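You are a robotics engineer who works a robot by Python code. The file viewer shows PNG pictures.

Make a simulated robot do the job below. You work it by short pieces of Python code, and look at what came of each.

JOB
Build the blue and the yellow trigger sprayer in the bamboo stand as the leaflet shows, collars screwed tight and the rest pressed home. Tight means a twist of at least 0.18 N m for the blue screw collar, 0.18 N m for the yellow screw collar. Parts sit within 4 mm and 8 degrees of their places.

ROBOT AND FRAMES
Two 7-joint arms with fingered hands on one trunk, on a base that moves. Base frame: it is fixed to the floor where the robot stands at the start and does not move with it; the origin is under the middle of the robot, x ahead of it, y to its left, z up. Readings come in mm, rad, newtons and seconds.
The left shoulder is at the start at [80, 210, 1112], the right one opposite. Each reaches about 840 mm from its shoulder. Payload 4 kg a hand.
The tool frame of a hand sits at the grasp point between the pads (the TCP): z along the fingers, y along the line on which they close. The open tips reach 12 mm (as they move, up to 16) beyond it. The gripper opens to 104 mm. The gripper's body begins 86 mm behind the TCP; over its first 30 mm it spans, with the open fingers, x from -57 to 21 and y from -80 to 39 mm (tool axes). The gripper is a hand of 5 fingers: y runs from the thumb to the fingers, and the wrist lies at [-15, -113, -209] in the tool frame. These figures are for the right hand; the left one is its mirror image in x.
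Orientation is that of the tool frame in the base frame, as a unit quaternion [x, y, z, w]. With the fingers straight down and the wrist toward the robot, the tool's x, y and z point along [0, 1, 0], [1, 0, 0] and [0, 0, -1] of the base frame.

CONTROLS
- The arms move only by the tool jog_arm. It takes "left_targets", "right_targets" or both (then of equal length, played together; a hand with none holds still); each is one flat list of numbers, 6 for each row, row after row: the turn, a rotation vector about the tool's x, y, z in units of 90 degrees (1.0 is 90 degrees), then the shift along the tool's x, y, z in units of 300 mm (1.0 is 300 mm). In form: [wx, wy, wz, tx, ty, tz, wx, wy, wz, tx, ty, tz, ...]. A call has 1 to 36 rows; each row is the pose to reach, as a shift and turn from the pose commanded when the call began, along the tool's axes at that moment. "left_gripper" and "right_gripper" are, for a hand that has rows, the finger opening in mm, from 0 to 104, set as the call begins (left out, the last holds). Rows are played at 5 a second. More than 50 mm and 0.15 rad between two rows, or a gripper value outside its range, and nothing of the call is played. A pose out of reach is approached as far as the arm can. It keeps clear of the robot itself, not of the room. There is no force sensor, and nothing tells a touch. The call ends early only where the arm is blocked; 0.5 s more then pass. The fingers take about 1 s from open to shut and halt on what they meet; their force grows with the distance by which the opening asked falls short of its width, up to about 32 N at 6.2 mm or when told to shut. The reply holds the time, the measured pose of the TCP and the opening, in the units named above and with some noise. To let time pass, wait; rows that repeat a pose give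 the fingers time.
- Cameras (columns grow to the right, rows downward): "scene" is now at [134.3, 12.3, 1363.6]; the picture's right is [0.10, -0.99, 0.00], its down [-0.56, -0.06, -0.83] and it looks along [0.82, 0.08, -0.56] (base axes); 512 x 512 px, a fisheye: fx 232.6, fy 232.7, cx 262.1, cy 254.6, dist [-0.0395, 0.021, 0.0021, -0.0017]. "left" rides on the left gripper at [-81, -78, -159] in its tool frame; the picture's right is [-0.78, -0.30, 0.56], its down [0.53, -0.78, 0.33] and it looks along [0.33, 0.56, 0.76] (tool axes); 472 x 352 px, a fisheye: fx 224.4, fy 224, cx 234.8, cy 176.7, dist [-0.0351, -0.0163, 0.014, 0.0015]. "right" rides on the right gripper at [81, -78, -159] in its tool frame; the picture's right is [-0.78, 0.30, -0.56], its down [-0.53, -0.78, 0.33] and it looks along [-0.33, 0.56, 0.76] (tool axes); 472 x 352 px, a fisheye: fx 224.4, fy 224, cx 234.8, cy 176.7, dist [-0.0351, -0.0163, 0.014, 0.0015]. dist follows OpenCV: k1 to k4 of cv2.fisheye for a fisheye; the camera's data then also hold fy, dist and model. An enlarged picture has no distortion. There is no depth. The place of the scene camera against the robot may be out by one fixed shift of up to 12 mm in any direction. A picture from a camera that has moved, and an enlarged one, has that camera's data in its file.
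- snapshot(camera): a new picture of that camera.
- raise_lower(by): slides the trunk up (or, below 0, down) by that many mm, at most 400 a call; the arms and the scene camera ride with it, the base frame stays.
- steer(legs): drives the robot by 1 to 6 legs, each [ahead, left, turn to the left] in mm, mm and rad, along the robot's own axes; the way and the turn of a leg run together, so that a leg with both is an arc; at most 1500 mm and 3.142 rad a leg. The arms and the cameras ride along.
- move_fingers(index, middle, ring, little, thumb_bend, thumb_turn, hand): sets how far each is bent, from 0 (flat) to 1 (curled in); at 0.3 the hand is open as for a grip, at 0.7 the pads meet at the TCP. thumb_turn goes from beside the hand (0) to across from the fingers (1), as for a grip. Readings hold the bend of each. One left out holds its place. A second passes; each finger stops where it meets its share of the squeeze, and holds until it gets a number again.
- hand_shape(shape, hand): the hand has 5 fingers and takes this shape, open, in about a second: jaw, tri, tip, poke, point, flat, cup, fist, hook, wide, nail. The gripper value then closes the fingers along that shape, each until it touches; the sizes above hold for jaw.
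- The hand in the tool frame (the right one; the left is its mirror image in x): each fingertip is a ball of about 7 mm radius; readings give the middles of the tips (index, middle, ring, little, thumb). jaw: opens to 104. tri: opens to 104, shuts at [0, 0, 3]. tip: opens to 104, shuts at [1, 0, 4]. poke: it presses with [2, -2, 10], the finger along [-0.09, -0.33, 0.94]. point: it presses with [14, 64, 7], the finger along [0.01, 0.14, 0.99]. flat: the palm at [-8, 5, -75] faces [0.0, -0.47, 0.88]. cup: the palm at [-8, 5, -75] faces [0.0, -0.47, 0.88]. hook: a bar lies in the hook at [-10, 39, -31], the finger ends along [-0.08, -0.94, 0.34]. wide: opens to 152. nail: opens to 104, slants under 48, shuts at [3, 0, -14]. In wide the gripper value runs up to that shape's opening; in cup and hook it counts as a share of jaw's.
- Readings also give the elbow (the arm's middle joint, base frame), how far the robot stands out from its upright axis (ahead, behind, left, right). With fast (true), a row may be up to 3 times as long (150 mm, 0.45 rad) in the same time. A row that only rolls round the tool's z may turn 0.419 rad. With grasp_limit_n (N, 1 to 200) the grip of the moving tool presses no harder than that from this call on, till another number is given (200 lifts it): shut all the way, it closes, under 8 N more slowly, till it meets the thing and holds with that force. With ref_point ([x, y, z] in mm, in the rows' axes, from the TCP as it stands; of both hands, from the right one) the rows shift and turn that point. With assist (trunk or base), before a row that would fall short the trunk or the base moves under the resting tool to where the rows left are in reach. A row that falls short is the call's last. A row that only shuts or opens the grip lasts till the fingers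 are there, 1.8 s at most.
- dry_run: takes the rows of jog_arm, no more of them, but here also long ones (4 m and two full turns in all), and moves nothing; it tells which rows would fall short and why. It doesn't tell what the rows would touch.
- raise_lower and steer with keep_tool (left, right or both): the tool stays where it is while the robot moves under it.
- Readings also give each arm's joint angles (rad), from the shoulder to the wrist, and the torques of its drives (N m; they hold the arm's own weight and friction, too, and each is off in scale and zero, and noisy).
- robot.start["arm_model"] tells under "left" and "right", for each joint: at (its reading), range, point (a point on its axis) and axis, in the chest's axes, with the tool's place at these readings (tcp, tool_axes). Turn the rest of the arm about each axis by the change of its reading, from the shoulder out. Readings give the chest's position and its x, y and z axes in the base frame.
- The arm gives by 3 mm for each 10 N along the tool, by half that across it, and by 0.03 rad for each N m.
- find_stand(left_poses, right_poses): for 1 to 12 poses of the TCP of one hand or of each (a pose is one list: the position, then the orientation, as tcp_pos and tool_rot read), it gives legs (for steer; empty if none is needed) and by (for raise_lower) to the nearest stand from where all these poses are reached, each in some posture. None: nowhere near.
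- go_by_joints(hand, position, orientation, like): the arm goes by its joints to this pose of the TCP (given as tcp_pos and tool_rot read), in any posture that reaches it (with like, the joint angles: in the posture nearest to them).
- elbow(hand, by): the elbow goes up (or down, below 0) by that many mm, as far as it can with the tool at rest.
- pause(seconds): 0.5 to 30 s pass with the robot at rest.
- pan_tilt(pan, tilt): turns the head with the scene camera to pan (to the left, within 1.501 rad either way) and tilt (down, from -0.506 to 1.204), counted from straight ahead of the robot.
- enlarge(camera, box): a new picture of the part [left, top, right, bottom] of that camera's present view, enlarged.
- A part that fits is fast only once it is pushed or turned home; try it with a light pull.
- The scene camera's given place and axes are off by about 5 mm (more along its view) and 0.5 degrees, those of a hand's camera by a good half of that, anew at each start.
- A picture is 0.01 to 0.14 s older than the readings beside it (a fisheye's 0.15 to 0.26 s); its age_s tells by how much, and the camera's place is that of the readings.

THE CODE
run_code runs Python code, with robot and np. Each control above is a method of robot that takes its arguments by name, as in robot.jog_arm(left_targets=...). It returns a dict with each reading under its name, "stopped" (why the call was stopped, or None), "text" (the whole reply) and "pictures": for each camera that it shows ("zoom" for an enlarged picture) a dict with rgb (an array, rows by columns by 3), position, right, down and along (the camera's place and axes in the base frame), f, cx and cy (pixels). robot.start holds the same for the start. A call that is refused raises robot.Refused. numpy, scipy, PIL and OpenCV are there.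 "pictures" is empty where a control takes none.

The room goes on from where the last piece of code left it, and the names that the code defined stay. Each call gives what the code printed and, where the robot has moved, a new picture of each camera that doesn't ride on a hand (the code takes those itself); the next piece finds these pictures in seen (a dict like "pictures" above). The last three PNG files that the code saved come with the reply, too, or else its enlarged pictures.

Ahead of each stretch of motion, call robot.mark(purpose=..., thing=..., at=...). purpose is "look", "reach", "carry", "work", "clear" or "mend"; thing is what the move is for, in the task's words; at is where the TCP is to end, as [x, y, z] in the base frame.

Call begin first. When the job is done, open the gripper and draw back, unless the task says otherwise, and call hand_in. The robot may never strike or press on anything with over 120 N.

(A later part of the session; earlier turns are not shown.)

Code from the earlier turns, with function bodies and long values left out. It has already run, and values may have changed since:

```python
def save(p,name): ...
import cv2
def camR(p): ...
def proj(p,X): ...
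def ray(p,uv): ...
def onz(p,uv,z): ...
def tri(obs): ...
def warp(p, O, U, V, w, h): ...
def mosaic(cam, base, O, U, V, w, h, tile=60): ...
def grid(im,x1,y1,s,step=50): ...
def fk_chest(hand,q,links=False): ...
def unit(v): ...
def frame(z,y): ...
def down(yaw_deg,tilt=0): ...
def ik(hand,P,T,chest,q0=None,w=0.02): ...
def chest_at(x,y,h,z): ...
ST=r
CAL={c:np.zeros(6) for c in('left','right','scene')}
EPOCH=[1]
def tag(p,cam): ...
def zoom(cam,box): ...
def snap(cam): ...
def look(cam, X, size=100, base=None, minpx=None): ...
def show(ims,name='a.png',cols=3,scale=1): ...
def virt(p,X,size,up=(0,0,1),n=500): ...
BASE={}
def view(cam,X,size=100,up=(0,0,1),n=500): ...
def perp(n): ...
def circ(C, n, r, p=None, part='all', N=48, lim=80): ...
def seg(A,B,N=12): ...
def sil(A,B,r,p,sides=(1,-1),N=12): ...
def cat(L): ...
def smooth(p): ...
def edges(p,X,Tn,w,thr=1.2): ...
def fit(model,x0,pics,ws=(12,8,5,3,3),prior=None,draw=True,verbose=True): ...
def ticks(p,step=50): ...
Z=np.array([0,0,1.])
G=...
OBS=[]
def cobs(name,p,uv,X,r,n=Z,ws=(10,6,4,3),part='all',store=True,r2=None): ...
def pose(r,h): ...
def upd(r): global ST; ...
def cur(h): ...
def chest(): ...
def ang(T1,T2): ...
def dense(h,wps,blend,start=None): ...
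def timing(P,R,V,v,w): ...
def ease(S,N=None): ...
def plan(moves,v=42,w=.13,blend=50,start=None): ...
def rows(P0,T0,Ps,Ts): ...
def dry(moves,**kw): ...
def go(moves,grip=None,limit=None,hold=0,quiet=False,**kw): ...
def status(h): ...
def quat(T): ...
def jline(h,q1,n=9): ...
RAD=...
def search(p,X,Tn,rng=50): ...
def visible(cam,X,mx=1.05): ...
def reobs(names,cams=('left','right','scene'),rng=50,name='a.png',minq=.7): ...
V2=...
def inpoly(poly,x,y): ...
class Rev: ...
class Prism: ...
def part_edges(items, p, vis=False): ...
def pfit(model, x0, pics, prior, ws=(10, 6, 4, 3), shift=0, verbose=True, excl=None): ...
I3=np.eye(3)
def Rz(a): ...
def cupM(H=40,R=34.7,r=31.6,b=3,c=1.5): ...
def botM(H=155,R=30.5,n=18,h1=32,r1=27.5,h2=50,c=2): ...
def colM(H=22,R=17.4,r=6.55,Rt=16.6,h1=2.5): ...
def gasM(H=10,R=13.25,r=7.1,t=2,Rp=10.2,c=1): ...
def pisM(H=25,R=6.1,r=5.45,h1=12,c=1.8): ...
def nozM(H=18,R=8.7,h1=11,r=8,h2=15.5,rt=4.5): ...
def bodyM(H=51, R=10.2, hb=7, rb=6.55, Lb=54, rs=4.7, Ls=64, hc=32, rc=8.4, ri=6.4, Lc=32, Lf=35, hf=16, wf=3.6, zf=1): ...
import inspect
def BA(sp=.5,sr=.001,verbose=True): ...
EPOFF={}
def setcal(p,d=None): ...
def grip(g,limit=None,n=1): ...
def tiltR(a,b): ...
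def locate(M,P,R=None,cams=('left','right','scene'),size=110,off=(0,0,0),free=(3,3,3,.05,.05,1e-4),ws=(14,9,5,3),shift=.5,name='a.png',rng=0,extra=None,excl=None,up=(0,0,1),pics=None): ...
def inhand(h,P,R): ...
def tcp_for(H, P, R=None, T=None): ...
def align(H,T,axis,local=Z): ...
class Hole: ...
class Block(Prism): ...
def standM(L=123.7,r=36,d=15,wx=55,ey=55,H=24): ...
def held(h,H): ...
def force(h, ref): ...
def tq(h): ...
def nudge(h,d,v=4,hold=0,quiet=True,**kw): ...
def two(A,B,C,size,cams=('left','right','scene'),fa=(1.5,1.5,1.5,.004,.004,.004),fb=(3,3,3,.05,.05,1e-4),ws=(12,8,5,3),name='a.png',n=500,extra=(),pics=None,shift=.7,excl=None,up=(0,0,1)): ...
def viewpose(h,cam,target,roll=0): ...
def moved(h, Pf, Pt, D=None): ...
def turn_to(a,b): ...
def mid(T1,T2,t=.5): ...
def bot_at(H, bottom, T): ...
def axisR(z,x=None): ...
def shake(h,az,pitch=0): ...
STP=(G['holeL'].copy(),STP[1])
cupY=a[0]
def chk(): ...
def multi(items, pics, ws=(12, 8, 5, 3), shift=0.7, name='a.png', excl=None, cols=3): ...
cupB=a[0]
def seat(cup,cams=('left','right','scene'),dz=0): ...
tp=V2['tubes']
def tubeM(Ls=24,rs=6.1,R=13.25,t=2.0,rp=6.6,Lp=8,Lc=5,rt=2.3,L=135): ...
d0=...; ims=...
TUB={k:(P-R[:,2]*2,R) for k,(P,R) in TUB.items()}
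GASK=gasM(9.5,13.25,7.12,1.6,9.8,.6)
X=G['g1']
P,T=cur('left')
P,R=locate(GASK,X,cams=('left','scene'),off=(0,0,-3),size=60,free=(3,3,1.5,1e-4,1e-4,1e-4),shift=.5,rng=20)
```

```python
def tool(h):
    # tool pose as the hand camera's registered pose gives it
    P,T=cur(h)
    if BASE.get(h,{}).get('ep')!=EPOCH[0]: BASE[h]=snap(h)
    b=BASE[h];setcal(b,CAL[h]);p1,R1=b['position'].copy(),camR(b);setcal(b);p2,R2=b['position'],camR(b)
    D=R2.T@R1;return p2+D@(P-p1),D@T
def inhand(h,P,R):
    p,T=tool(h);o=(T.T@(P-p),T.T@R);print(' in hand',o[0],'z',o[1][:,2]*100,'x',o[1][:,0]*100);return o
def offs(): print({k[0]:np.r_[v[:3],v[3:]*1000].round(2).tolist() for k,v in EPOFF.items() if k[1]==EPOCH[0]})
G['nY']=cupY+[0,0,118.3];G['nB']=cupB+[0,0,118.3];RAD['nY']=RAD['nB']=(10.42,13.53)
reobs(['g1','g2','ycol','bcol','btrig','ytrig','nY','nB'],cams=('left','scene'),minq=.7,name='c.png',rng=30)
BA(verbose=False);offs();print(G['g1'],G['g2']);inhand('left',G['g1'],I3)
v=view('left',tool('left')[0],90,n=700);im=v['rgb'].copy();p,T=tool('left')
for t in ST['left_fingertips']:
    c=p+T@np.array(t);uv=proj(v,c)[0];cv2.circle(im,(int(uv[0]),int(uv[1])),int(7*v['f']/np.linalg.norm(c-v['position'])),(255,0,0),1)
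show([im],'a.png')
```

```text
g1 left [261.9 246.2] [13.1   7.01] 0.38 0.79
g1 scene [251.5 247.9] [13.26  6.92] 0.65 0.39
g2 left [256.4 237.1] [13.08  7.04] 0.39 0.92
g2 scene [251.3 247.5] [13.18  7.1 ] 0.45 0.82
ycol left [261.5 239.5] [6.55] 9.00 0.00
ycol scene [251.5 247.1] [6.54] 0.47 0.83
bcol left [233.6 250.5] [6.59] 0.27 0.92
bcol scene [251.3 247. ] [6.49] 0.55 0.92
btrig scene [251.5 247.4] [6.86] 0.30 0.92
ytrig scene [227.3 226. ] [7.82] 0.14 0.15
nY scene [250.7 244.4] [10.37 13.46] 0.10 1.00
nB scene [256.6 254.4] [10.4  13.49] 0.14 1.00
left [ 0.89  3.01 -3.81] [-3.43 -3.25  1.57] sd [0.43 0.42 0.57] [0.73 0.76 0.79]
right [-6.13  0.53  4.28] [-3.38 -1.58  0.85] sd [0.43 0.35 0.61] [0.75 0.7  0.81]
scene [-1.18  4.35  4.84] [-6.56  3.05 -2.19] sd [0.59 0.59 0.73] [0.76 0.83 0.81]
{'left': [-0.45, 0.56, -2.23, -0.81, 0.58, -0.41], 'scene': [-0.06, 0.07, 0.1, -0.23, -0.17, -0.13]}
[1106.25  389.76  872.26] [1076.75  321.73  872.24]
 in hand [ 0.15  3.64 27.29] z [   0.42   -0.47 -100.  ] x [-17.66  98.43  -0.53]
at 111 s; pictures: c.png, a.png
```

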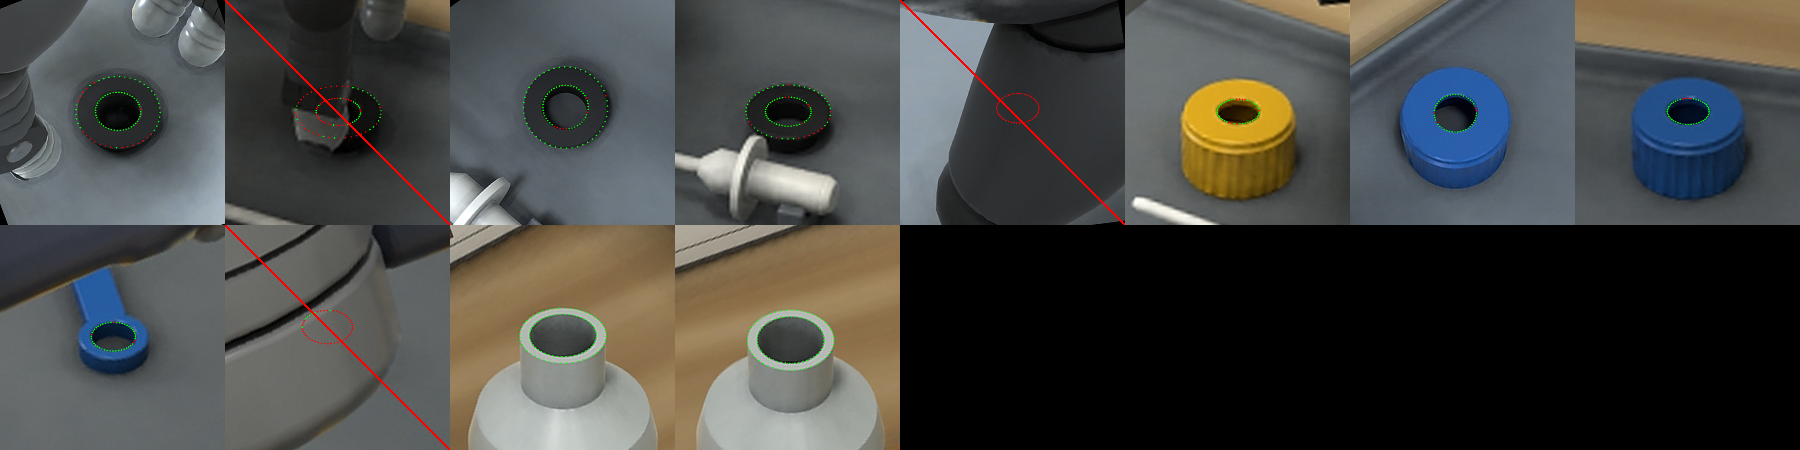

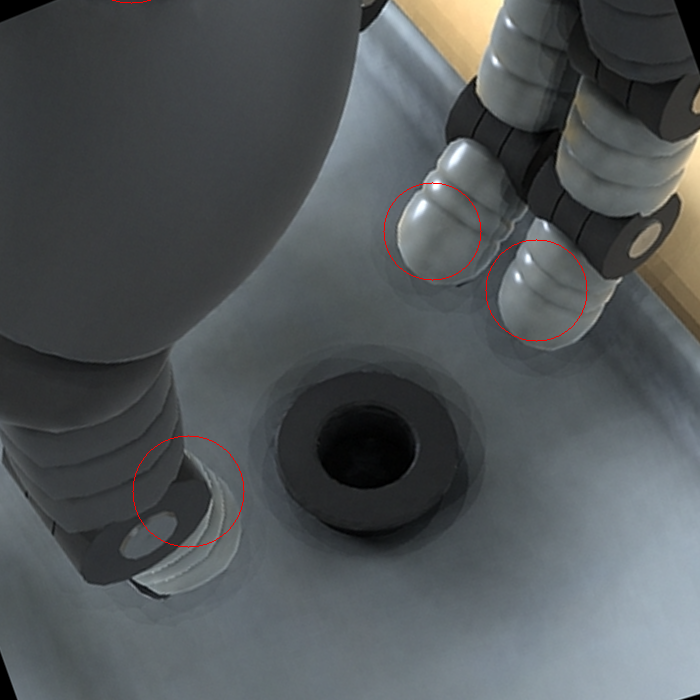

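```python
def tipsview(h,size=90,cam=None):
    p,T=tool(h);v=view(cam or h,p,size,n=600);im=v['rgb'].copy()
    for t in ST[h+'_fingertips']:
        c=p+T@np.array(t);uv=proj(v,c)[0];cv2.circle(im,(int(uv[0]),int(uv[1])),int(7*v['f']/np.linalg.norm(c-v['position'])),(255,0,0),1)
    return im
BASE.clear();i1=tipsview('left');print(BASE['left']['p0'],BASE['left']['age_s'])
r=upd(robot.pause(seconds=.5));status('left');print(r['t'],cur('left')[0])
i2=tipsview('left');print(BASE['left']['p0']);show([i1,i2],'a.png')
reobs(['g1','g2','ycol','bcol','btrig'],cams=('left','scene'),minq=.7,name='c.png',rng=30)
BA(verbose=False);offs();print(G['g1'],G['g2']);inhand('left',G['g1'],I3)
```

```text
[1042.3  294.5 1056.6] 0.24
left tri open 34.0 bend [0.56, 0.57, 0.95, 0.96, 0.57, 1.0] 
 tips [[-9.9, 25.2, 3.8], [8.7, 25.2, 4.8], [25.6, -7.2, -55.0], [36.9, -8.6, -62.3], [-0.1, -25.6, 2.6]] 
 q [0.367, 1.342, -1.169, 0.494, 0.88, -0.942, 0.386] tq [0.53, 19.57, 1.87, 3.75, -0.25, 0.6, 0.06] elbow [693.1, 440.6, 1107.1] chest [336.0, 124.9, 1181.3]
111.2 [1104.4  389.6  897.9]
[1042.   294.7 1056.3]
g1 left [254.1 253.3] [13.35  7.11] 0.50 0.82
g1 scene [248.4 248.9] [13.47  7.17] 1.04 0.46
g2 left [254.3 253. ] [13.33  7.16] 0.35 0.94
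g2 scene [250.9 248.3] [13.23  7.18] 0.73 0.82
ycol left [223.4 241.6] [6.57] 0.00 0.02
ycol scene [250.7 248.2] [6.55] 0.46 0.85
bcol left [253.9 246.8] [6.68] 0.28 0.92
bcol scene [250.6 247.8] [6.51] 0.45 0.92
btrig scene [251.4 248.3] [6.87] 0.35 0.98
left [ 0.76  2.96 -3.78] [-3.46 -3.07  1.65] sd [0.42 0.41 0.57] [0.71 0.75 0.78]
right [-6.08  0.52  4.25] [-3.54 -1.52  1.01] sd [0.43 0.35 0.61] [0.74 0.69 0.8 ]
scene [-1.24  4.25  4.79] [-6.68  3.21 -2.04] sd [0.59 0.58 0.72] [0.73 0.8  0.79]
{'left': [-0.53, 0.21, 0.15, -0.62, -0.3, -0.69], 'scene': [-0.05, 0.07, -0.04, -0.14, -0.12, -0.03]}
[1106.36  389.66  872.23] [1076.8   321.63  872.24]
 in hand [-1.06  2.06 25.76] z [   0.46   -0.39 -100.  ] x [-17.7   98.42  -0.47]
at 111 s; pictures: scene, a.png, c.png
```

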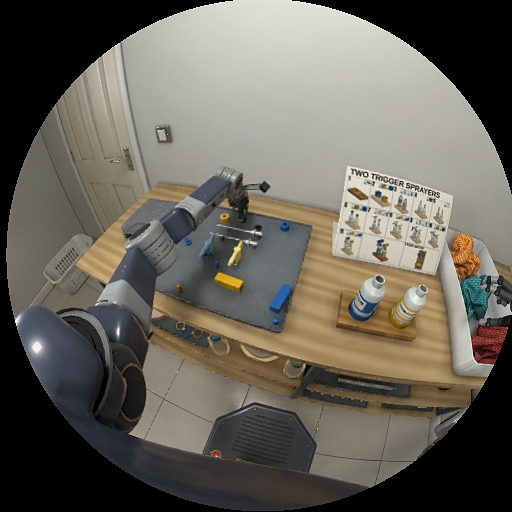

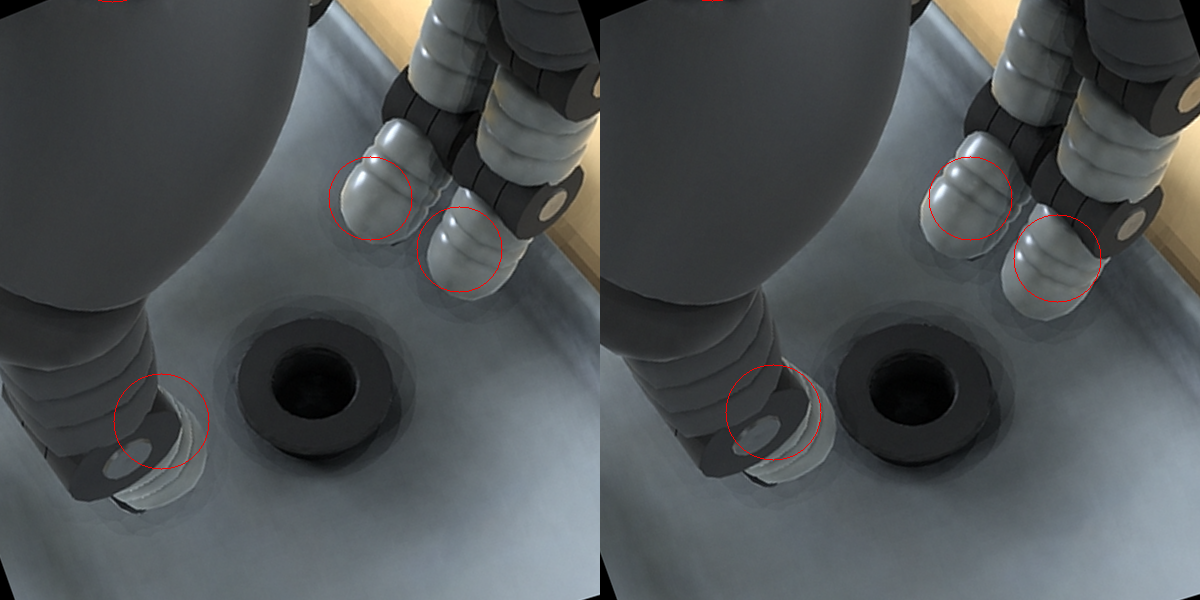

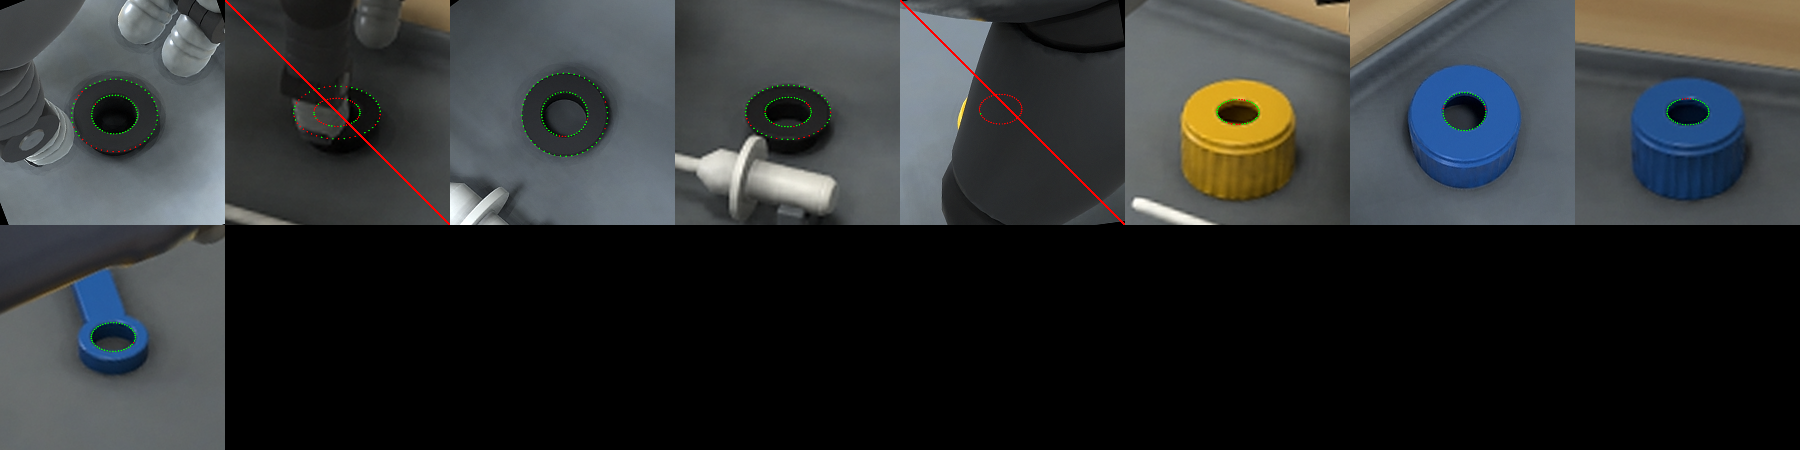

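```python
STALE={('scene',1),('right',5),('left',6),('right',6),('left',8),('right',8),('left',21),('right',32),('left',EPOCH[0]-1)}
src=inspect.getsource(BA) if False else None
def BA(sp=.3,sr=.0008,verbose=True):
    names=sorted({o['name'] for o in OBS});names=[n for n in names if sum(o['name']==n for o in OBS)>1]
    ob=[o for o in OBS if o['name'] in names];eps=sorted({(o['pic']['cam'],o['pic']['ep']) for o in ob});cams=list(CAL)
    X0=[np.array(G[n],float) for n in names]
    R0_=[np.mean([o['ang']*np.linalg.norm(X-o['pic']['position']) for o in ob if o['name']==n]) for n,X in zip(names,X0)]
    x=np.r_[np.concatenate([CAL[c] for c in cams]),np.zeros(6*len(eps)),np.c_[X0,R0_].ravel()];k=18+6*len(eps)
    pri=np.r_[2.5,2.5,5,[.004]*3,2.5,2.5,5,[.004]*3,[8]*3,[.007]*3,np.concatenate([[2.5]*3+[.003]*3 if e in STALE else [sp]*3+[sr]*3 for e in eps])]
    ix=[(cams.index(o['pic']['cam'])*6,18+6*eps.index((o['pic']['cam'],o['pic']['ep'])),k+4*names.index(o['name'])) for o in ob]
    def one(o,d,Xr):
        p=setcal(o['pic'],d);X=Xr[:3];D=np.linalg.norm(X-p['position']);e=(proj(p,X)[0]-o['uv'])/p['f']*D
        return np.r_[e/(.04+D*.0001),(o['ang']*D-Xr[3])/(.1+D*.0001)],np.linalg.norm(e)
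    st=np.r_[[.01]*3,[1e-5]*3,[.01]*4]
    for it in range(6):
        H=np.zeros((len(x),len(x)));g=np.zeros(len(x));H[np.arange(k),np.arange(k)]=1/pri**2;g[:k]=x[:k]/pri**2;es=[]
        for o,(a,b,c) in zip(ob,ix):
            y=np.r_[x[a:a+6]+x[b:b+6],x[c:c+4]];r,e=one(o,y[:6],y[6:]);es.append(e)
            J=np.stack([(one(o,(y+np.eye(10)[j]*st[j])[:6],(y+np.eye(10)[j]*st[j])[6:])[0]-r)/st[j] for j in range(10)],1)
            J=np.c_[J[:,:6],J];idx=np.r_[a:a+6,b:b+6,c:c+4];wt=1/(1+(r@r)/9) if it>0 else 1
            H[np.ix_(idx,idx)]+=wt*J.T@J;g[idx]+=wt*J.T@r
        dg=np.r_[np.zeros(k),np.full(len(x)-k,1e-2)];x=x-np.linalg.solve(H+np.diag(dg),g)
    sd=np.sqrt(np.diag(np.linalg.inv(H+1e-9*np.eye(len(x)))))
    for i,c in enumerate(cams):
        CAL[c]=x[6*i:6*i+6];print(c,x[6*i:6*i+3],x[6*i+3:6*i+6]*1000,'sd',sd[6*i:6*i+3],sd[6*i+3:6*i+6]*1000)
    for j,e in enumerate(eps):
        EPOFF[e]=x[18+6*j:24+6*j]
        if verbose: print(e,'*' if e in STALE else '',x[18+6*j:21+6*j],x[21+6*j:24+6*j]*1000)
    for j,n in enumerate(names):
        G[n]=x[k+4*j:k+4*j+3]
        if verbose: print(n,x[k+4*j:k+4*j+4],sd[k+4*j:k+4*j+3])
    for o in OBS: setcal(o['pic'])
OBS[:]=[o for o in OBS if not(o['name'] in('nY','nB'))]
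reobs(['nY','nB','bcol'],cams=('right',),minq=.6,name='c.png',rng=30);reobs(['nY','nB'],cams=('scene',),minq=.6,name='c.png',rng=30)
BA();inhand('left',G['g1'],I3)
show([tipsview('left'),tipsview('left',90,'right'),tipsview('left',90,'scene'),tipsview('right',150),tipsview('right',150,'scene')],'a.png')
```

```text
nY right [255.5 248. ] [10.29 13.41] 0.15 1.00
nB right [246.6 252.8] [10.24 13.54] 0.20 1.00
bcol right [246.3 245.9] [5.96] 0.78 0.88
nY scene [250.7 243.3] [10.38 13.46] 0.09 1.00
nB scene [256.6 253.7] [10.41 13.51] 0.10 1.00
left [-0.09  1.71 -5.49] [-3.67 -3.15  1.87] sd [0.53 0.52 0.7 ] [0.73 0.8  0.77]
right [-3.6   0.15  2.9 ] [-3.6  -0.58  0.69] sd [0.8  0.51 0.71] [0.79 0.68 0.84]
scene [-0.38  3.14  2.49] [-6.36  3.15 -2.34] sd [0.58 0.69 0.88] [0.74 0.78 0.76]
('left', 1)  [ 0.05 -0.   -0.48] [-0.77  0.02  0.67]
('left', 5)  [ 0.09 -0.33  0.26] [ 0.43 -0.61  0.18]
('left', 6) * [ 1.26  0.7  -0.35] [ 0.76  0.96 -0.13]
('left', 8) * [-0.42 -0.95  0.1 ] [1.13 0.06 0.13]
('left', 21) * [-0.84 -0.97  0.42] [ 1.39 -0.9  -2.41]
('left', 32)  [0.23 0.36 0.38] [0.45 0.63 0.14]
('left', 49) * [-0.42  0.41 -2.66] [-0.22  1.74 -0.81]
('left', 50)  [-0.36  0.01 -0.15] [-0.47 -0.3  -0.69]
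('right', 1)  [0.15 0.07 0.13] [ 0.18  1.27 -0.05]
('right', 5) * [0.26 0.64 1.62] [ 1.39 -0.46  0.54]
('right', 6) * [-0.75 -0.13 -0.67] [ 0.49 -2.05 -0.53]
('right', 8) * [-1.62  0.63 -2.28] [-0.25  0.11  0.08]
('right', 21)  [-0.15  0.04 -0.03] [-0.72 -0.3   0.21]
('right', 32) * [-3.8  -2.68 -1.61] [-0.17 -2.51 -0.18]
('right', 50)  [ 0.04 -0.08 -0.05] [ 0.29 -0.64 -0.12]
('scene', 1) * [ 0.29 -0.31 -0.19] [1.23 0.79 1.1 ]
('scene', 5)  [ 0.12 -0.01 -0.03] [0.   0.06 0.01]
('scene', 6)  [-0.03 -0.06  0.1 ] [ 0.    0.04 -0.18]
('scene', 8)  [ 0.04 -0.03 -0.17] [-0.09  0.18  0.13]
('scene', 21)  [-0.01 -0.03  0.09] [-0.07 -0.04 -0.12]
('scene', 32)  [-0.09  0.05 -0.1 ] [-0.01 -0.14 -0.14]
('scene', 49)  [-0.02  0.    0.07] [-0.08 -0.05 -0.05]
('scene', 50)  [-0.02  0.08  0.04] [ 0.07 -0.06  0.23]
bc2 [802.22 -40.46 908.08  31.6 ] [0.37 0.51 0.68]
bcol [1104.34  228.7   886.72    6.55] [0.44 0.44 0.77]
bcup [1013.97  217.9   904.59   31.66] [0.42 0.41 0.78]
bneck [ 890.83  255.8  1019.99   10.42] [0.35 0.37 0.79]
btrig [945.73 540.66 871.11   6.9 ] [0.43 0.41 0.84]
g1 [1106.79  388.94  874.42   13.31] [0.45 0.42 0.81]
g2 [1077.2   320.82  874.43   13.3 ] [0.43 0.41 0.79]
holeL [804.16 -41.2  887.07  35.99] [0.46 0.52 0.76]
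holeR [ 795.85 -164.67  888.1    35.89] [1.42 1.37 2.18]
nB [ 801.63  -40.94 1026.17   10.33] [0.36 0.52 0.75]
nY [ 797.01 -164.85 1026.49   10.35] [0.42 0.59 0.72]
ycol [1095.73  458.03  886.53    6.58] [0.46 0.42 0.82]
ycup [800.65 558.21 904.14  31.66] [0.42 0.42 0.89]
yneck [1086.23  538.09 1020.04   10.4 ] [0.47 0.43 0.87]
ytrig [886.61 568.62 870.86   6.89] [0.42 0.42 0.85]
 in hand [-1.49  2.37 23.78] z [   0.46   -0.38 -100.  ] x [-17.69  98.42  -0.46]
at 111 s; pictures: c.png, a.png
```

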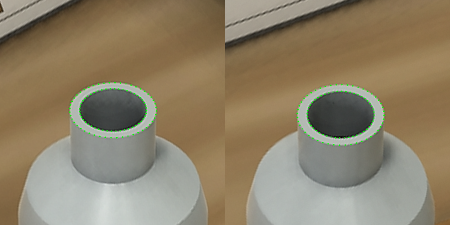

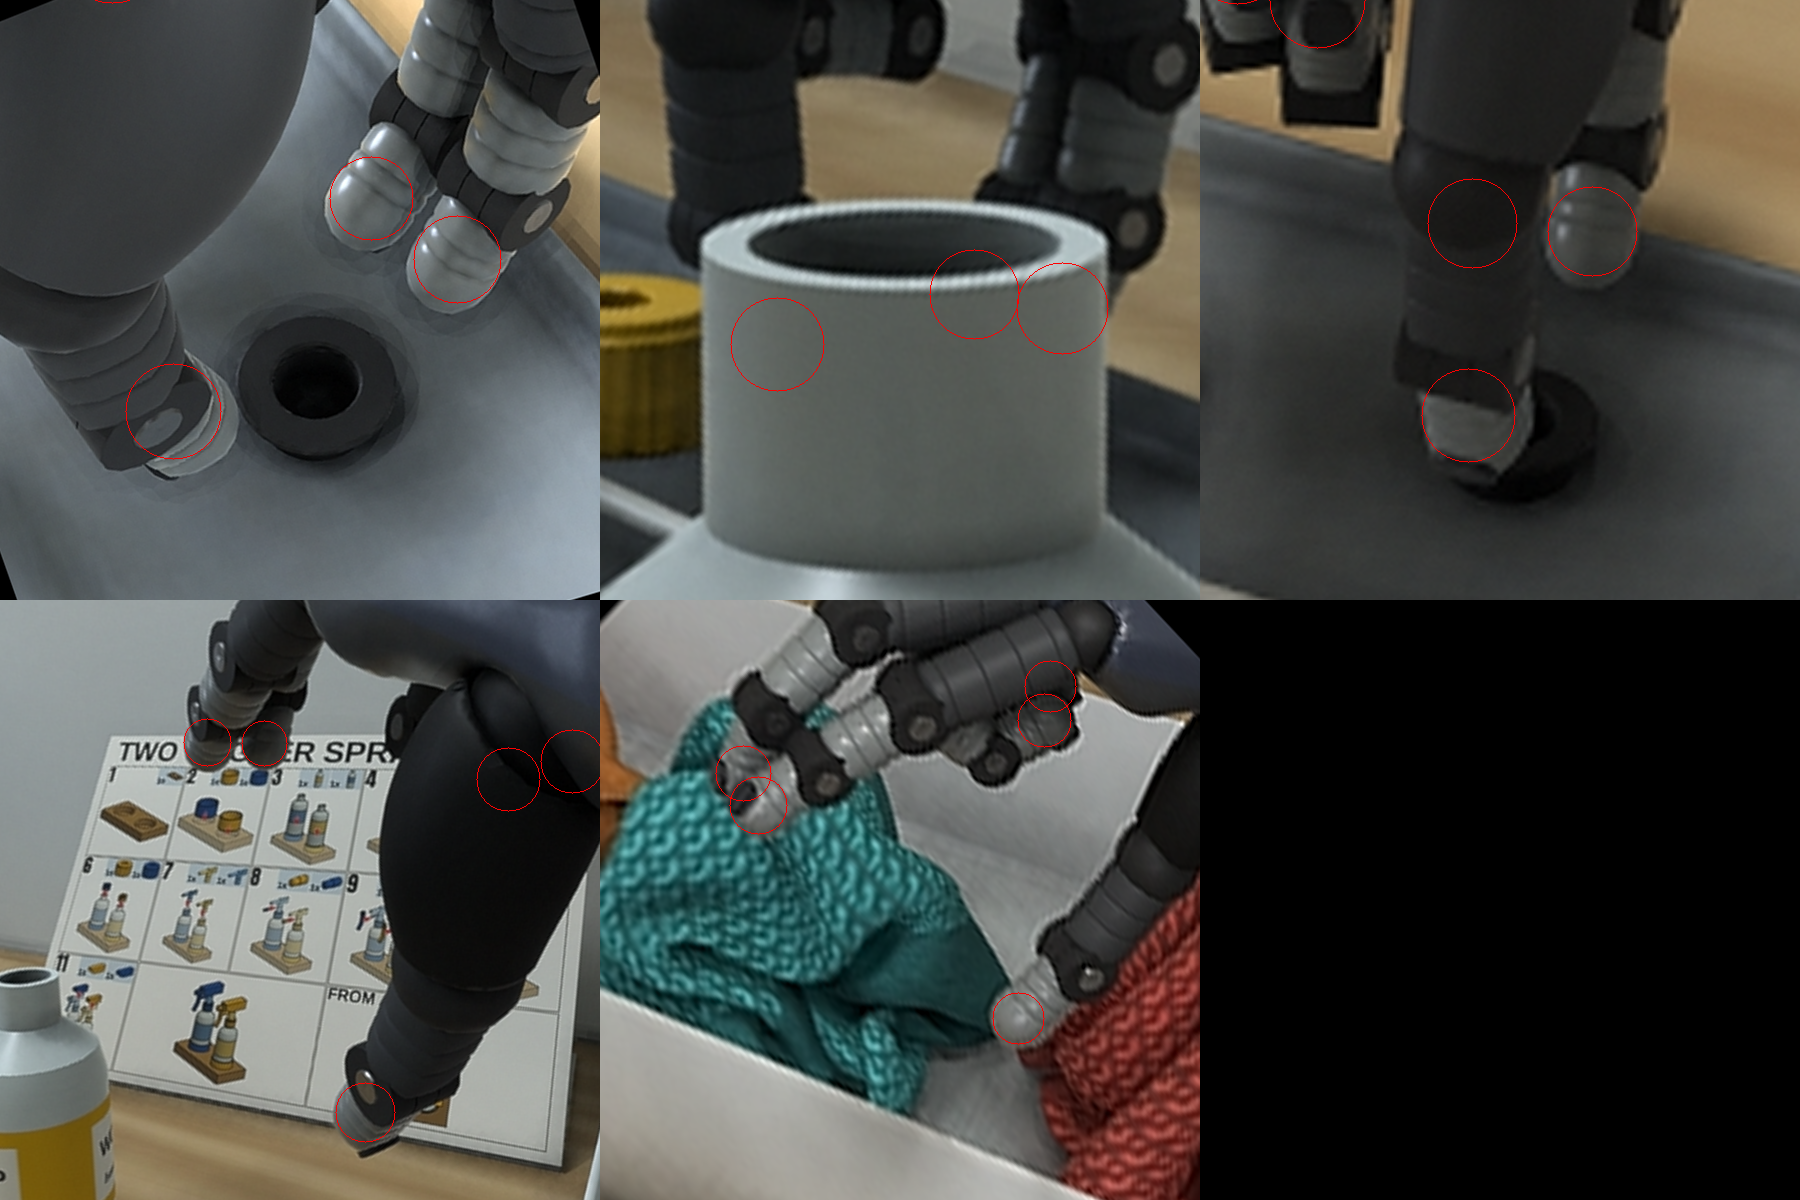

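```python
def settle(s=.5): upd(robot.pause(seconds=s))
def to_hand(h,H,want,v=6,**kw):
    # move the tool so that the point now at H (tool frame) comes to want
    P,T=cur(h);return go({h:[(P+T@(np.array(H)-np.array(want,float)),T,v)]},**kw)
STP=(G['holeL'].copy(),STP[1]);MAT=865.0
H=inhand('left',G['g1'],I3);t0=tq('left')
to_hand('left',H[0],[-.2,1.1,3.2]);print(force('left',t0))
grip({'left':13},limit=6);settle();status('left')
P,R=locate(GASK,G['g1'],cams=('left',),off=(0,0,-3),size=70,free=(2,2,1.5,.1,.1,1e-4),shift=0,name=None);HL=inhand('left',P,R)
show(pfit.ims+[view('scene',P,70),view('right',P,70)],'a.png')
```

```text
in hand [-1.49  2.37 23.78] z [   0.46   -0.38 -100.  ] x [-17.69  98.42  -0.46]
left t 112.5 rows 5 at [1106.7  387.7  877.9] err [ 0.92 -0.93  0.59] rot [-0.  0.  0.] open 34.6
[-1.69  0.3   1.5 ]
left t 113.6 open 22.7 tips [[-7.7, 16.8, 4.2], [9.5, 19.3, 4.2], [25.0, -6.8, -61.1], [35.7, -8.1, -66.6], [-0.9, -15.6, 1.6]] at [1106.8, 387.7, 877.5]
left tri open 22.8 bend [0.62, 0.61, 1.0, 1.0, 0.62, 1.0] 
 tips [[-7.7, 16.8, 4.2], [9.5, 19.3, 4.2], [25.0, -7.0, -63.3], [35.8, -5.9, -67.6], [-0.9, -15.6, 1.6]] 
 q [0.339, 1.316, -1.162, 0.435, 0.874, -0.892, 0.368] tq [0.24, 19.22, 1.5, 3.59, -0.21, 0.58, 0.12] elbow [695.2, 432.7, 1098.9] chest [335.8, 124.8, 1181.3]
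loc [1107.9   391.35  873.9 ] sd [0.29 0.41 0.72] zaxis [ 5.23 -0.64 99.86] xaxis [99.86  0.02 -5.23] inl [78] sh []
 in hand [3.27 1.83 3.7 ] z [ -1.09   4.65 -99.89] x [-17.59  98.33   4.77]
at 114 s; pictures: scene, a.png
```

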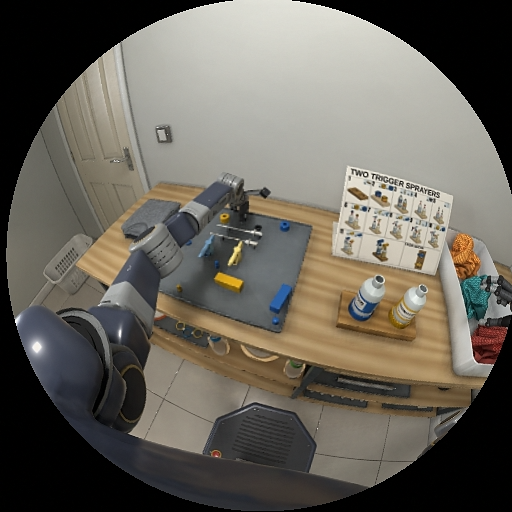

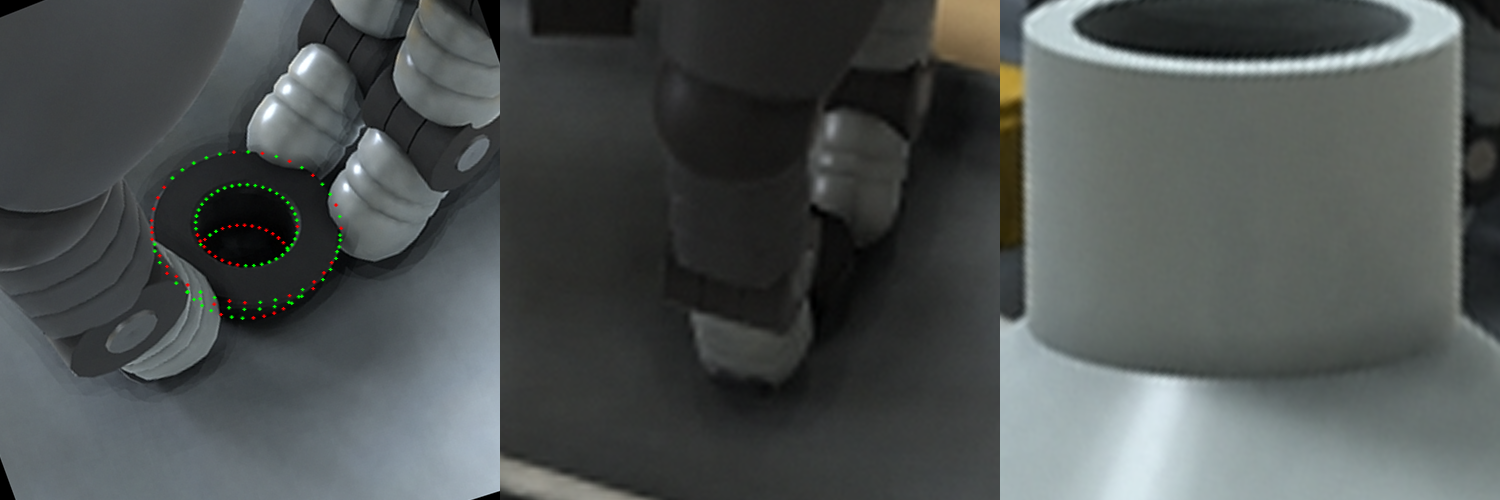

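```python
robot.mark(purpose='carry',thing='black seal for the yellow bottle',at=(G['nY']+[0,0,4]).tolist())
P,T=cur('left');go({'left':[(P+[-3,0,25],T,8)]});settle();print(ST['left_fingertips'])
P,R=locate(GASK,*held('left',HL),cams=('left',),off=(0,0,-3),size=70,free=(2,2,1.5,.1,.1,1e-4),shift=0,name=None);HL=inhand('left',P,R)
show(pfit.ims+[view('scene',P,70),view('right',P,70)],'a.png')
```

```text
left t 115.4 rows 5 at [1103.   388.3  902.5] err [-0.7  0.5 -0.1] rot [-4.1  -1.78  0.01] open 22.7
[[-8.7, 18.2, 4.0], [9.5, 19.3, 4.2], [25.0, -7.0, -63.3], [35.8, -5.9, -67.6], [-0.9, -15.6, 1.6]]
loc [1104.13  390.46  897.7 ] sd [0.27 0.39 0.68] zaxis [ 0.69 -3.18 99.95] xaxis [100.    -0.08  -0.69] inl [94] sh []
 in hand [2.13 1.55 4.5 ] z [ -3.36  -0.32 -99.94] x [-17.69  98.42   0.28]
at 116 s; pictures: scene, a.png
```

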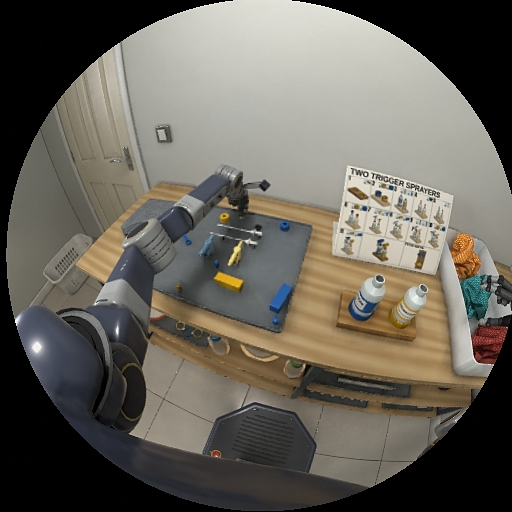

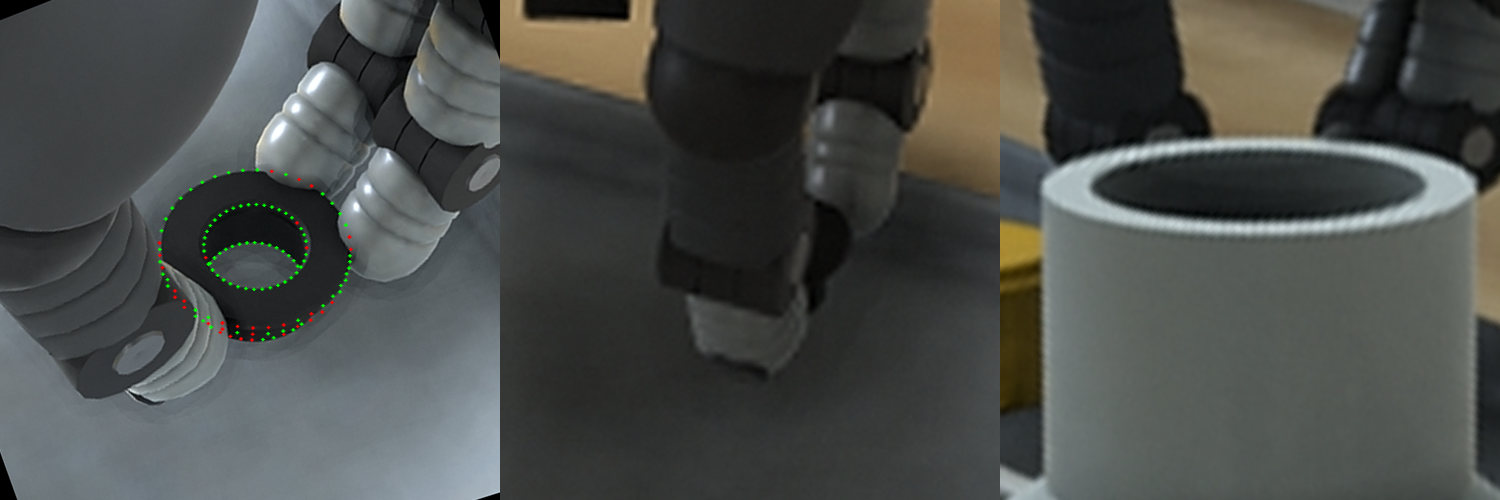

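```python
def over(h,H,X,T,axis=Z):
    T=align(H,T,axis);return tcp_for(H,X,T=T)
P,T=cur('left');Pt,Tt=over('left',HL,G['nY']+[0,0,16],down(-50))
go({'left':[([1050,360,975],down(2)),([900,130,1068],down(-30)),(Pt+[5,40,24],Tt),(Pt,Tt,10)]},v=44);settle();print(ST['left_fingertips'])
NECK=[Rev([(0,-60),(30.6,-60),(30.6,-43.3),(28,-30.9),(13.5,-18.9),(13.5,0),(10.4,0),(10.4,-19),(0,-19)],nosil=(6,),skip=(1,2,7))]
a,b=two((NECK,G['nY'],I3),(GASK,)+held('left',HL),G['nY']+[0,0,4],70,ws=(20,12,8,5,3),fa=(2,2,1,.01,.01,1e-4),fb=(3,3,3,.1,.1,1e-4),shift=.5);inhand('left',*b)
```

```text
left t 121.1 rows 21 at [ 793.4 -164.9 1044.8] err [-1.11  0.05 -2.25] rot [-0.48 -2.97  2.35] open 20.1
[[-9.0, 16.5, 3.8], [9.2, 17.6, 4.1], [25.3, -4.2, -65.6], [37.0, -5.6, -70.0], [-0.4, -16.4, 3.0]]
A [ 796.33 -164.87 1026.74] z [ -0.04   0.13 100.  ] | B [ 794.96 -166.03 1042.25] z [-2.31  6.55 99.76] x [ 49.83 -86.43   6.83] | B-A [-1.37 -1.16 15.51] inl [160, 205, 160] sh [-0.17  0.82  0.7   0.15 -0.31 -0.32]
 in hand [0.54 1.87 2.43] z [ -0.63  -6.77 -99.77] x [-17.82  98.18  -6.55]
at 122 s; pictures: scene, a.png
```

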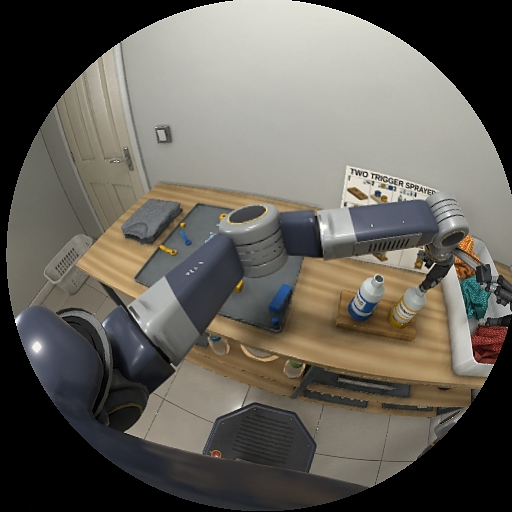

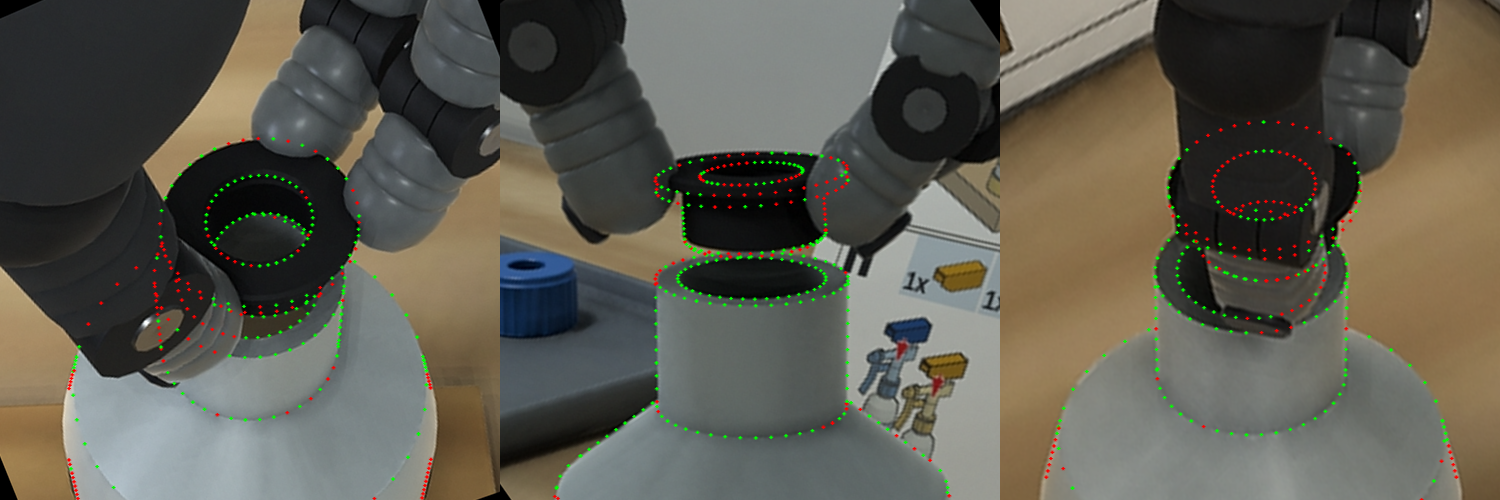

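```python
def fingers(h):
    p,T=tool(h);tp=np.array(ST[h+'_fingertips']);caps=[]
    for i in range(5):
        t=tp[i]
        if t[2]<-40: continue
        s=-1 if i==4 else 1;a=np.radians(np.clip(40-abs(t[1])*.68,0,38));d=np.array([0,s*np.sin(a),-np.cos(a)]);d2=np.array([0,s*np.sin(a*.6),-np.cos(a*.6)])
        caps+=[(p+T@t,p+T@(t+d*16),8.3),(p+T@(t+d*21),p+T@(t+d*21+d2*30),11.)]
        if i==4: caps.append((p+T@(t+d*21+d2*45),p+T@(t+d*21+d2*80),19.))
    return caps
def occl(*hands):
    caps=[c for h in hands for c in fingers(h)]
    def f(X,p):
        d=p['position']-X;L=np.linalg.norm(d,axis=1);d=d/L[:,None];m=np.zeros(len(X),bool)
        for A,B,r in caps:
            for t in np.linspace(0,1,8):
                c=A+(B-A)*t-X;s=np.clip((c*d).sum(1),0,L);m|=np.linalg.norm(c-d*s[:,None],axis=1)<r
        return m
    return f
pics=[view(c,G['nY']+[0,0,5],48,n=600) for c in('left','right','scene')]
x=pfit(lambda x:[(NECK,x[:3],I3),(gasM(x[8],13.25,7.12,x[9],x[10],.6),x[3:6],tiltR(x[6],x[7]))],np.r_[a[0],b[0],0,0,8.7,1.8,9.8],pics,[1,1,1,2,2,2,.1,.1,1,.3,.3],ws=(20,14,10,6,4,4),shift=.5,excl=occl('left'));show(pfit.ims,'a.png');print(x[3:6]-x[:3],tiltR(x[6],x[7])[:,2]*100)
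```

```text
fit [ 796.71 -164.88 1026.28  795.66 -166.18 1042.23   -0.05    0.02    9.4     1.32    9.98] inl [110, 148, 69] of [217, 307, 170] ('shift', array([-0.12,  1.05,  0.45, -0.23, -0.09, -0.57]))
[-1.05 -1.3  15.95] [ 2.5   4.61 99.86]
at 122 s; pictures: a.png
```

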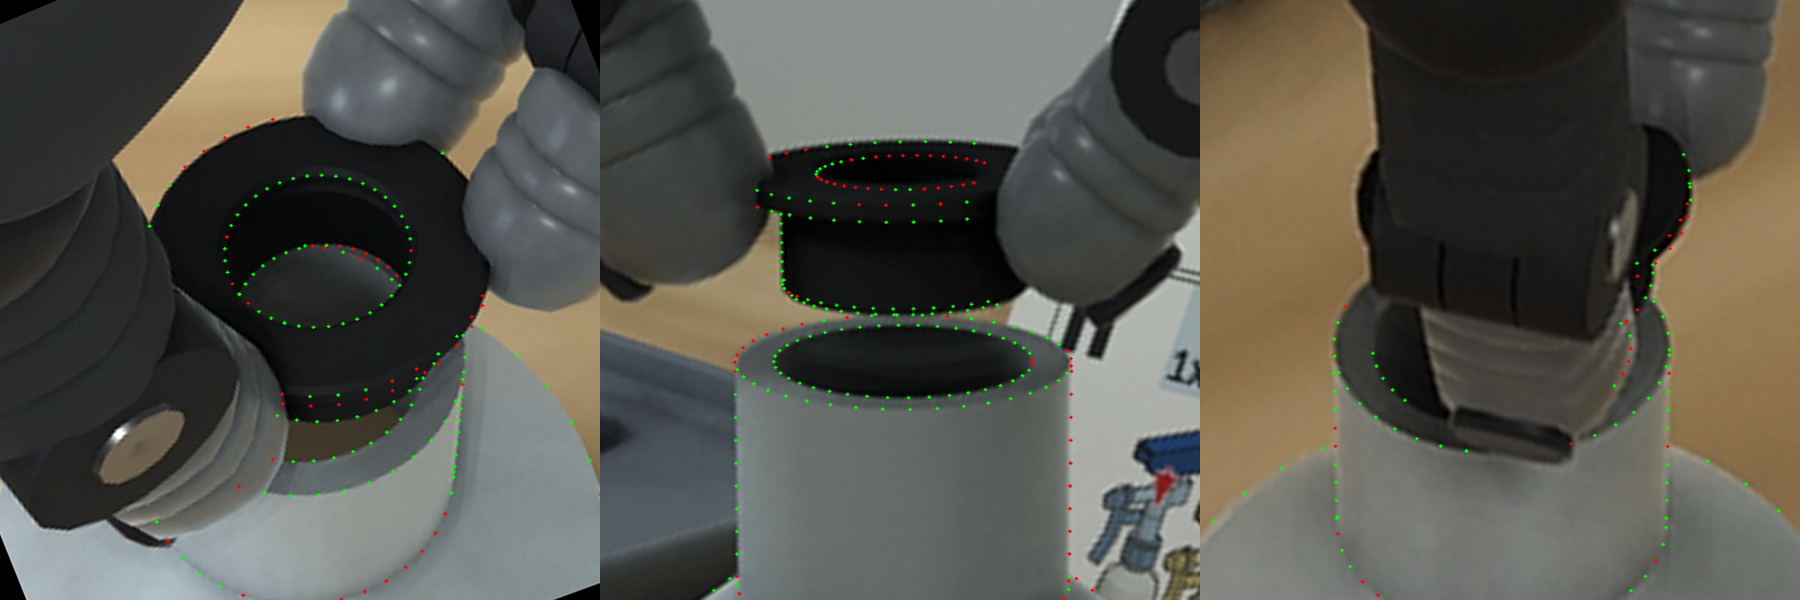

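```python
GASK=gasM(9.4,13.25,7.12,1.4,9.95,.6)
nk=x[:3];gp,gR=x[3:6],tiltR(x[6],x[7]);bot=gp-9.4*gR[:,2]
go({'left':[moved('left',bot,nk+[0,0,1.8],turn_to(gR[:,2],Z))+(2.5,)]});settle()
def gas_neck(nk,dz,R=I3,ws=(20,14,10,6,4,4)):
    pics=[view(c,nk+[0,0,3],50,n=600) for c in('left','right','scene')]
    o=multi([(NECK,nk,I3,(1,1,1,.01,.01,1e-4)),(GASK,nk+[0,0,dz],R,(2,2,2,.07,.07,1e-4))],pics,ws=ws,shift=.5,excl=occl('left'))
    bot=o[1][0]-9.4*o[1][1][:,2];print('plug - neck',bot-o[0][0]);return o[0][0],bot,o[1][1]
nk,bot,gR=gas_neck(nk,11.2)
```

```text
left t 122.5 rows 2 at [ 794.4 -163.1 1041.2] err [0.01 0.61 1.25] rot [-3.52 -4.22  1.46] open 21.6
0 [ 796.62 -164.97 1026.37] z [  0.12   0.22 100.  ] x [100.    -0.    -0.12] rel [0. 0. 0.] sd [0.29 0.3  0.28]
1 [ 797.02 -165.03 1038.19] z [ 0.82 -3.38 99.94] x [100.     0.01  -0.82] rel [ 0.4  -0.05 11.82] sd [0.3  0.3  0.28]
inl [117, 112, 58] sh [-0.05  1.06  0.45 -0.29 -0.39 -0.49]
plug - neck [0.32 0.26 2.43]
at 123 s; pictures: scene, a.png
```

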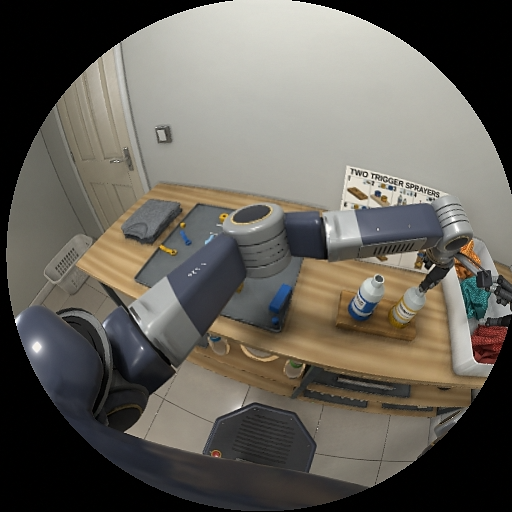

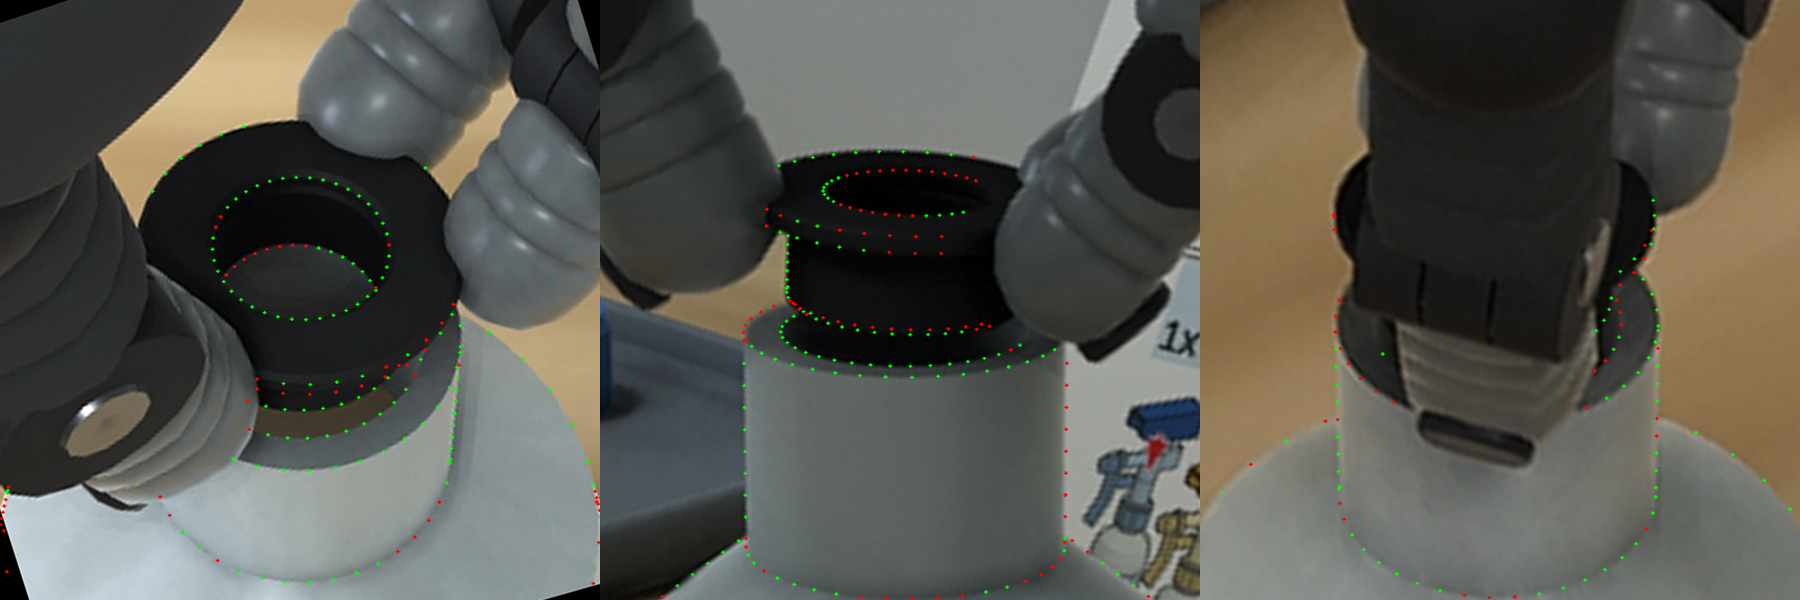

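```python
t0=tq('left')
go({'left':[moved('left',bot,nk+[0,0,-7.8])+(2.5,)]});settle();print(force('left',t0),ST['left_fingertips'])
nk,bot,gR=gas_neck(nk,2.5)
```

```text
left t 124.7 rows 6 at [ 794.2 -164.8 1031.9] err [ 0.62 -1.44  0.83] rot [-2.58  1.17  1.89] open 19.7
[-0.6   0.02  2.76] [[-8.7, 17.2, 3.8], [8.4, 18.1, 2.8], [25.3, -4.2, -65.6], [37.0, -5.6, -70.0], [0.1, -15.0, 3.7]]
0 [ 796.96 -164.   1026.59] z [ -0.15   0.2  100.  ] x [100.     0.     0.15] rel [0. 0. 0.] sd [0.32 0.3  0.32]
1 [ 796.9 -164.8 1029.2] z [-4.23 -6.52 99.7 ] x [99.91 -0.14  4.23] rel [-0.06 -0.79  2.61] sd [0.33 0.3  0.32]
inl [80, 77, 52] sh [-0.09  0.29  0.1  -0.09 -0.32 -0.15]
plug - neck [ 0.34 -0.18 -6.76]
at 125 s; pictures: scene, a.png
```

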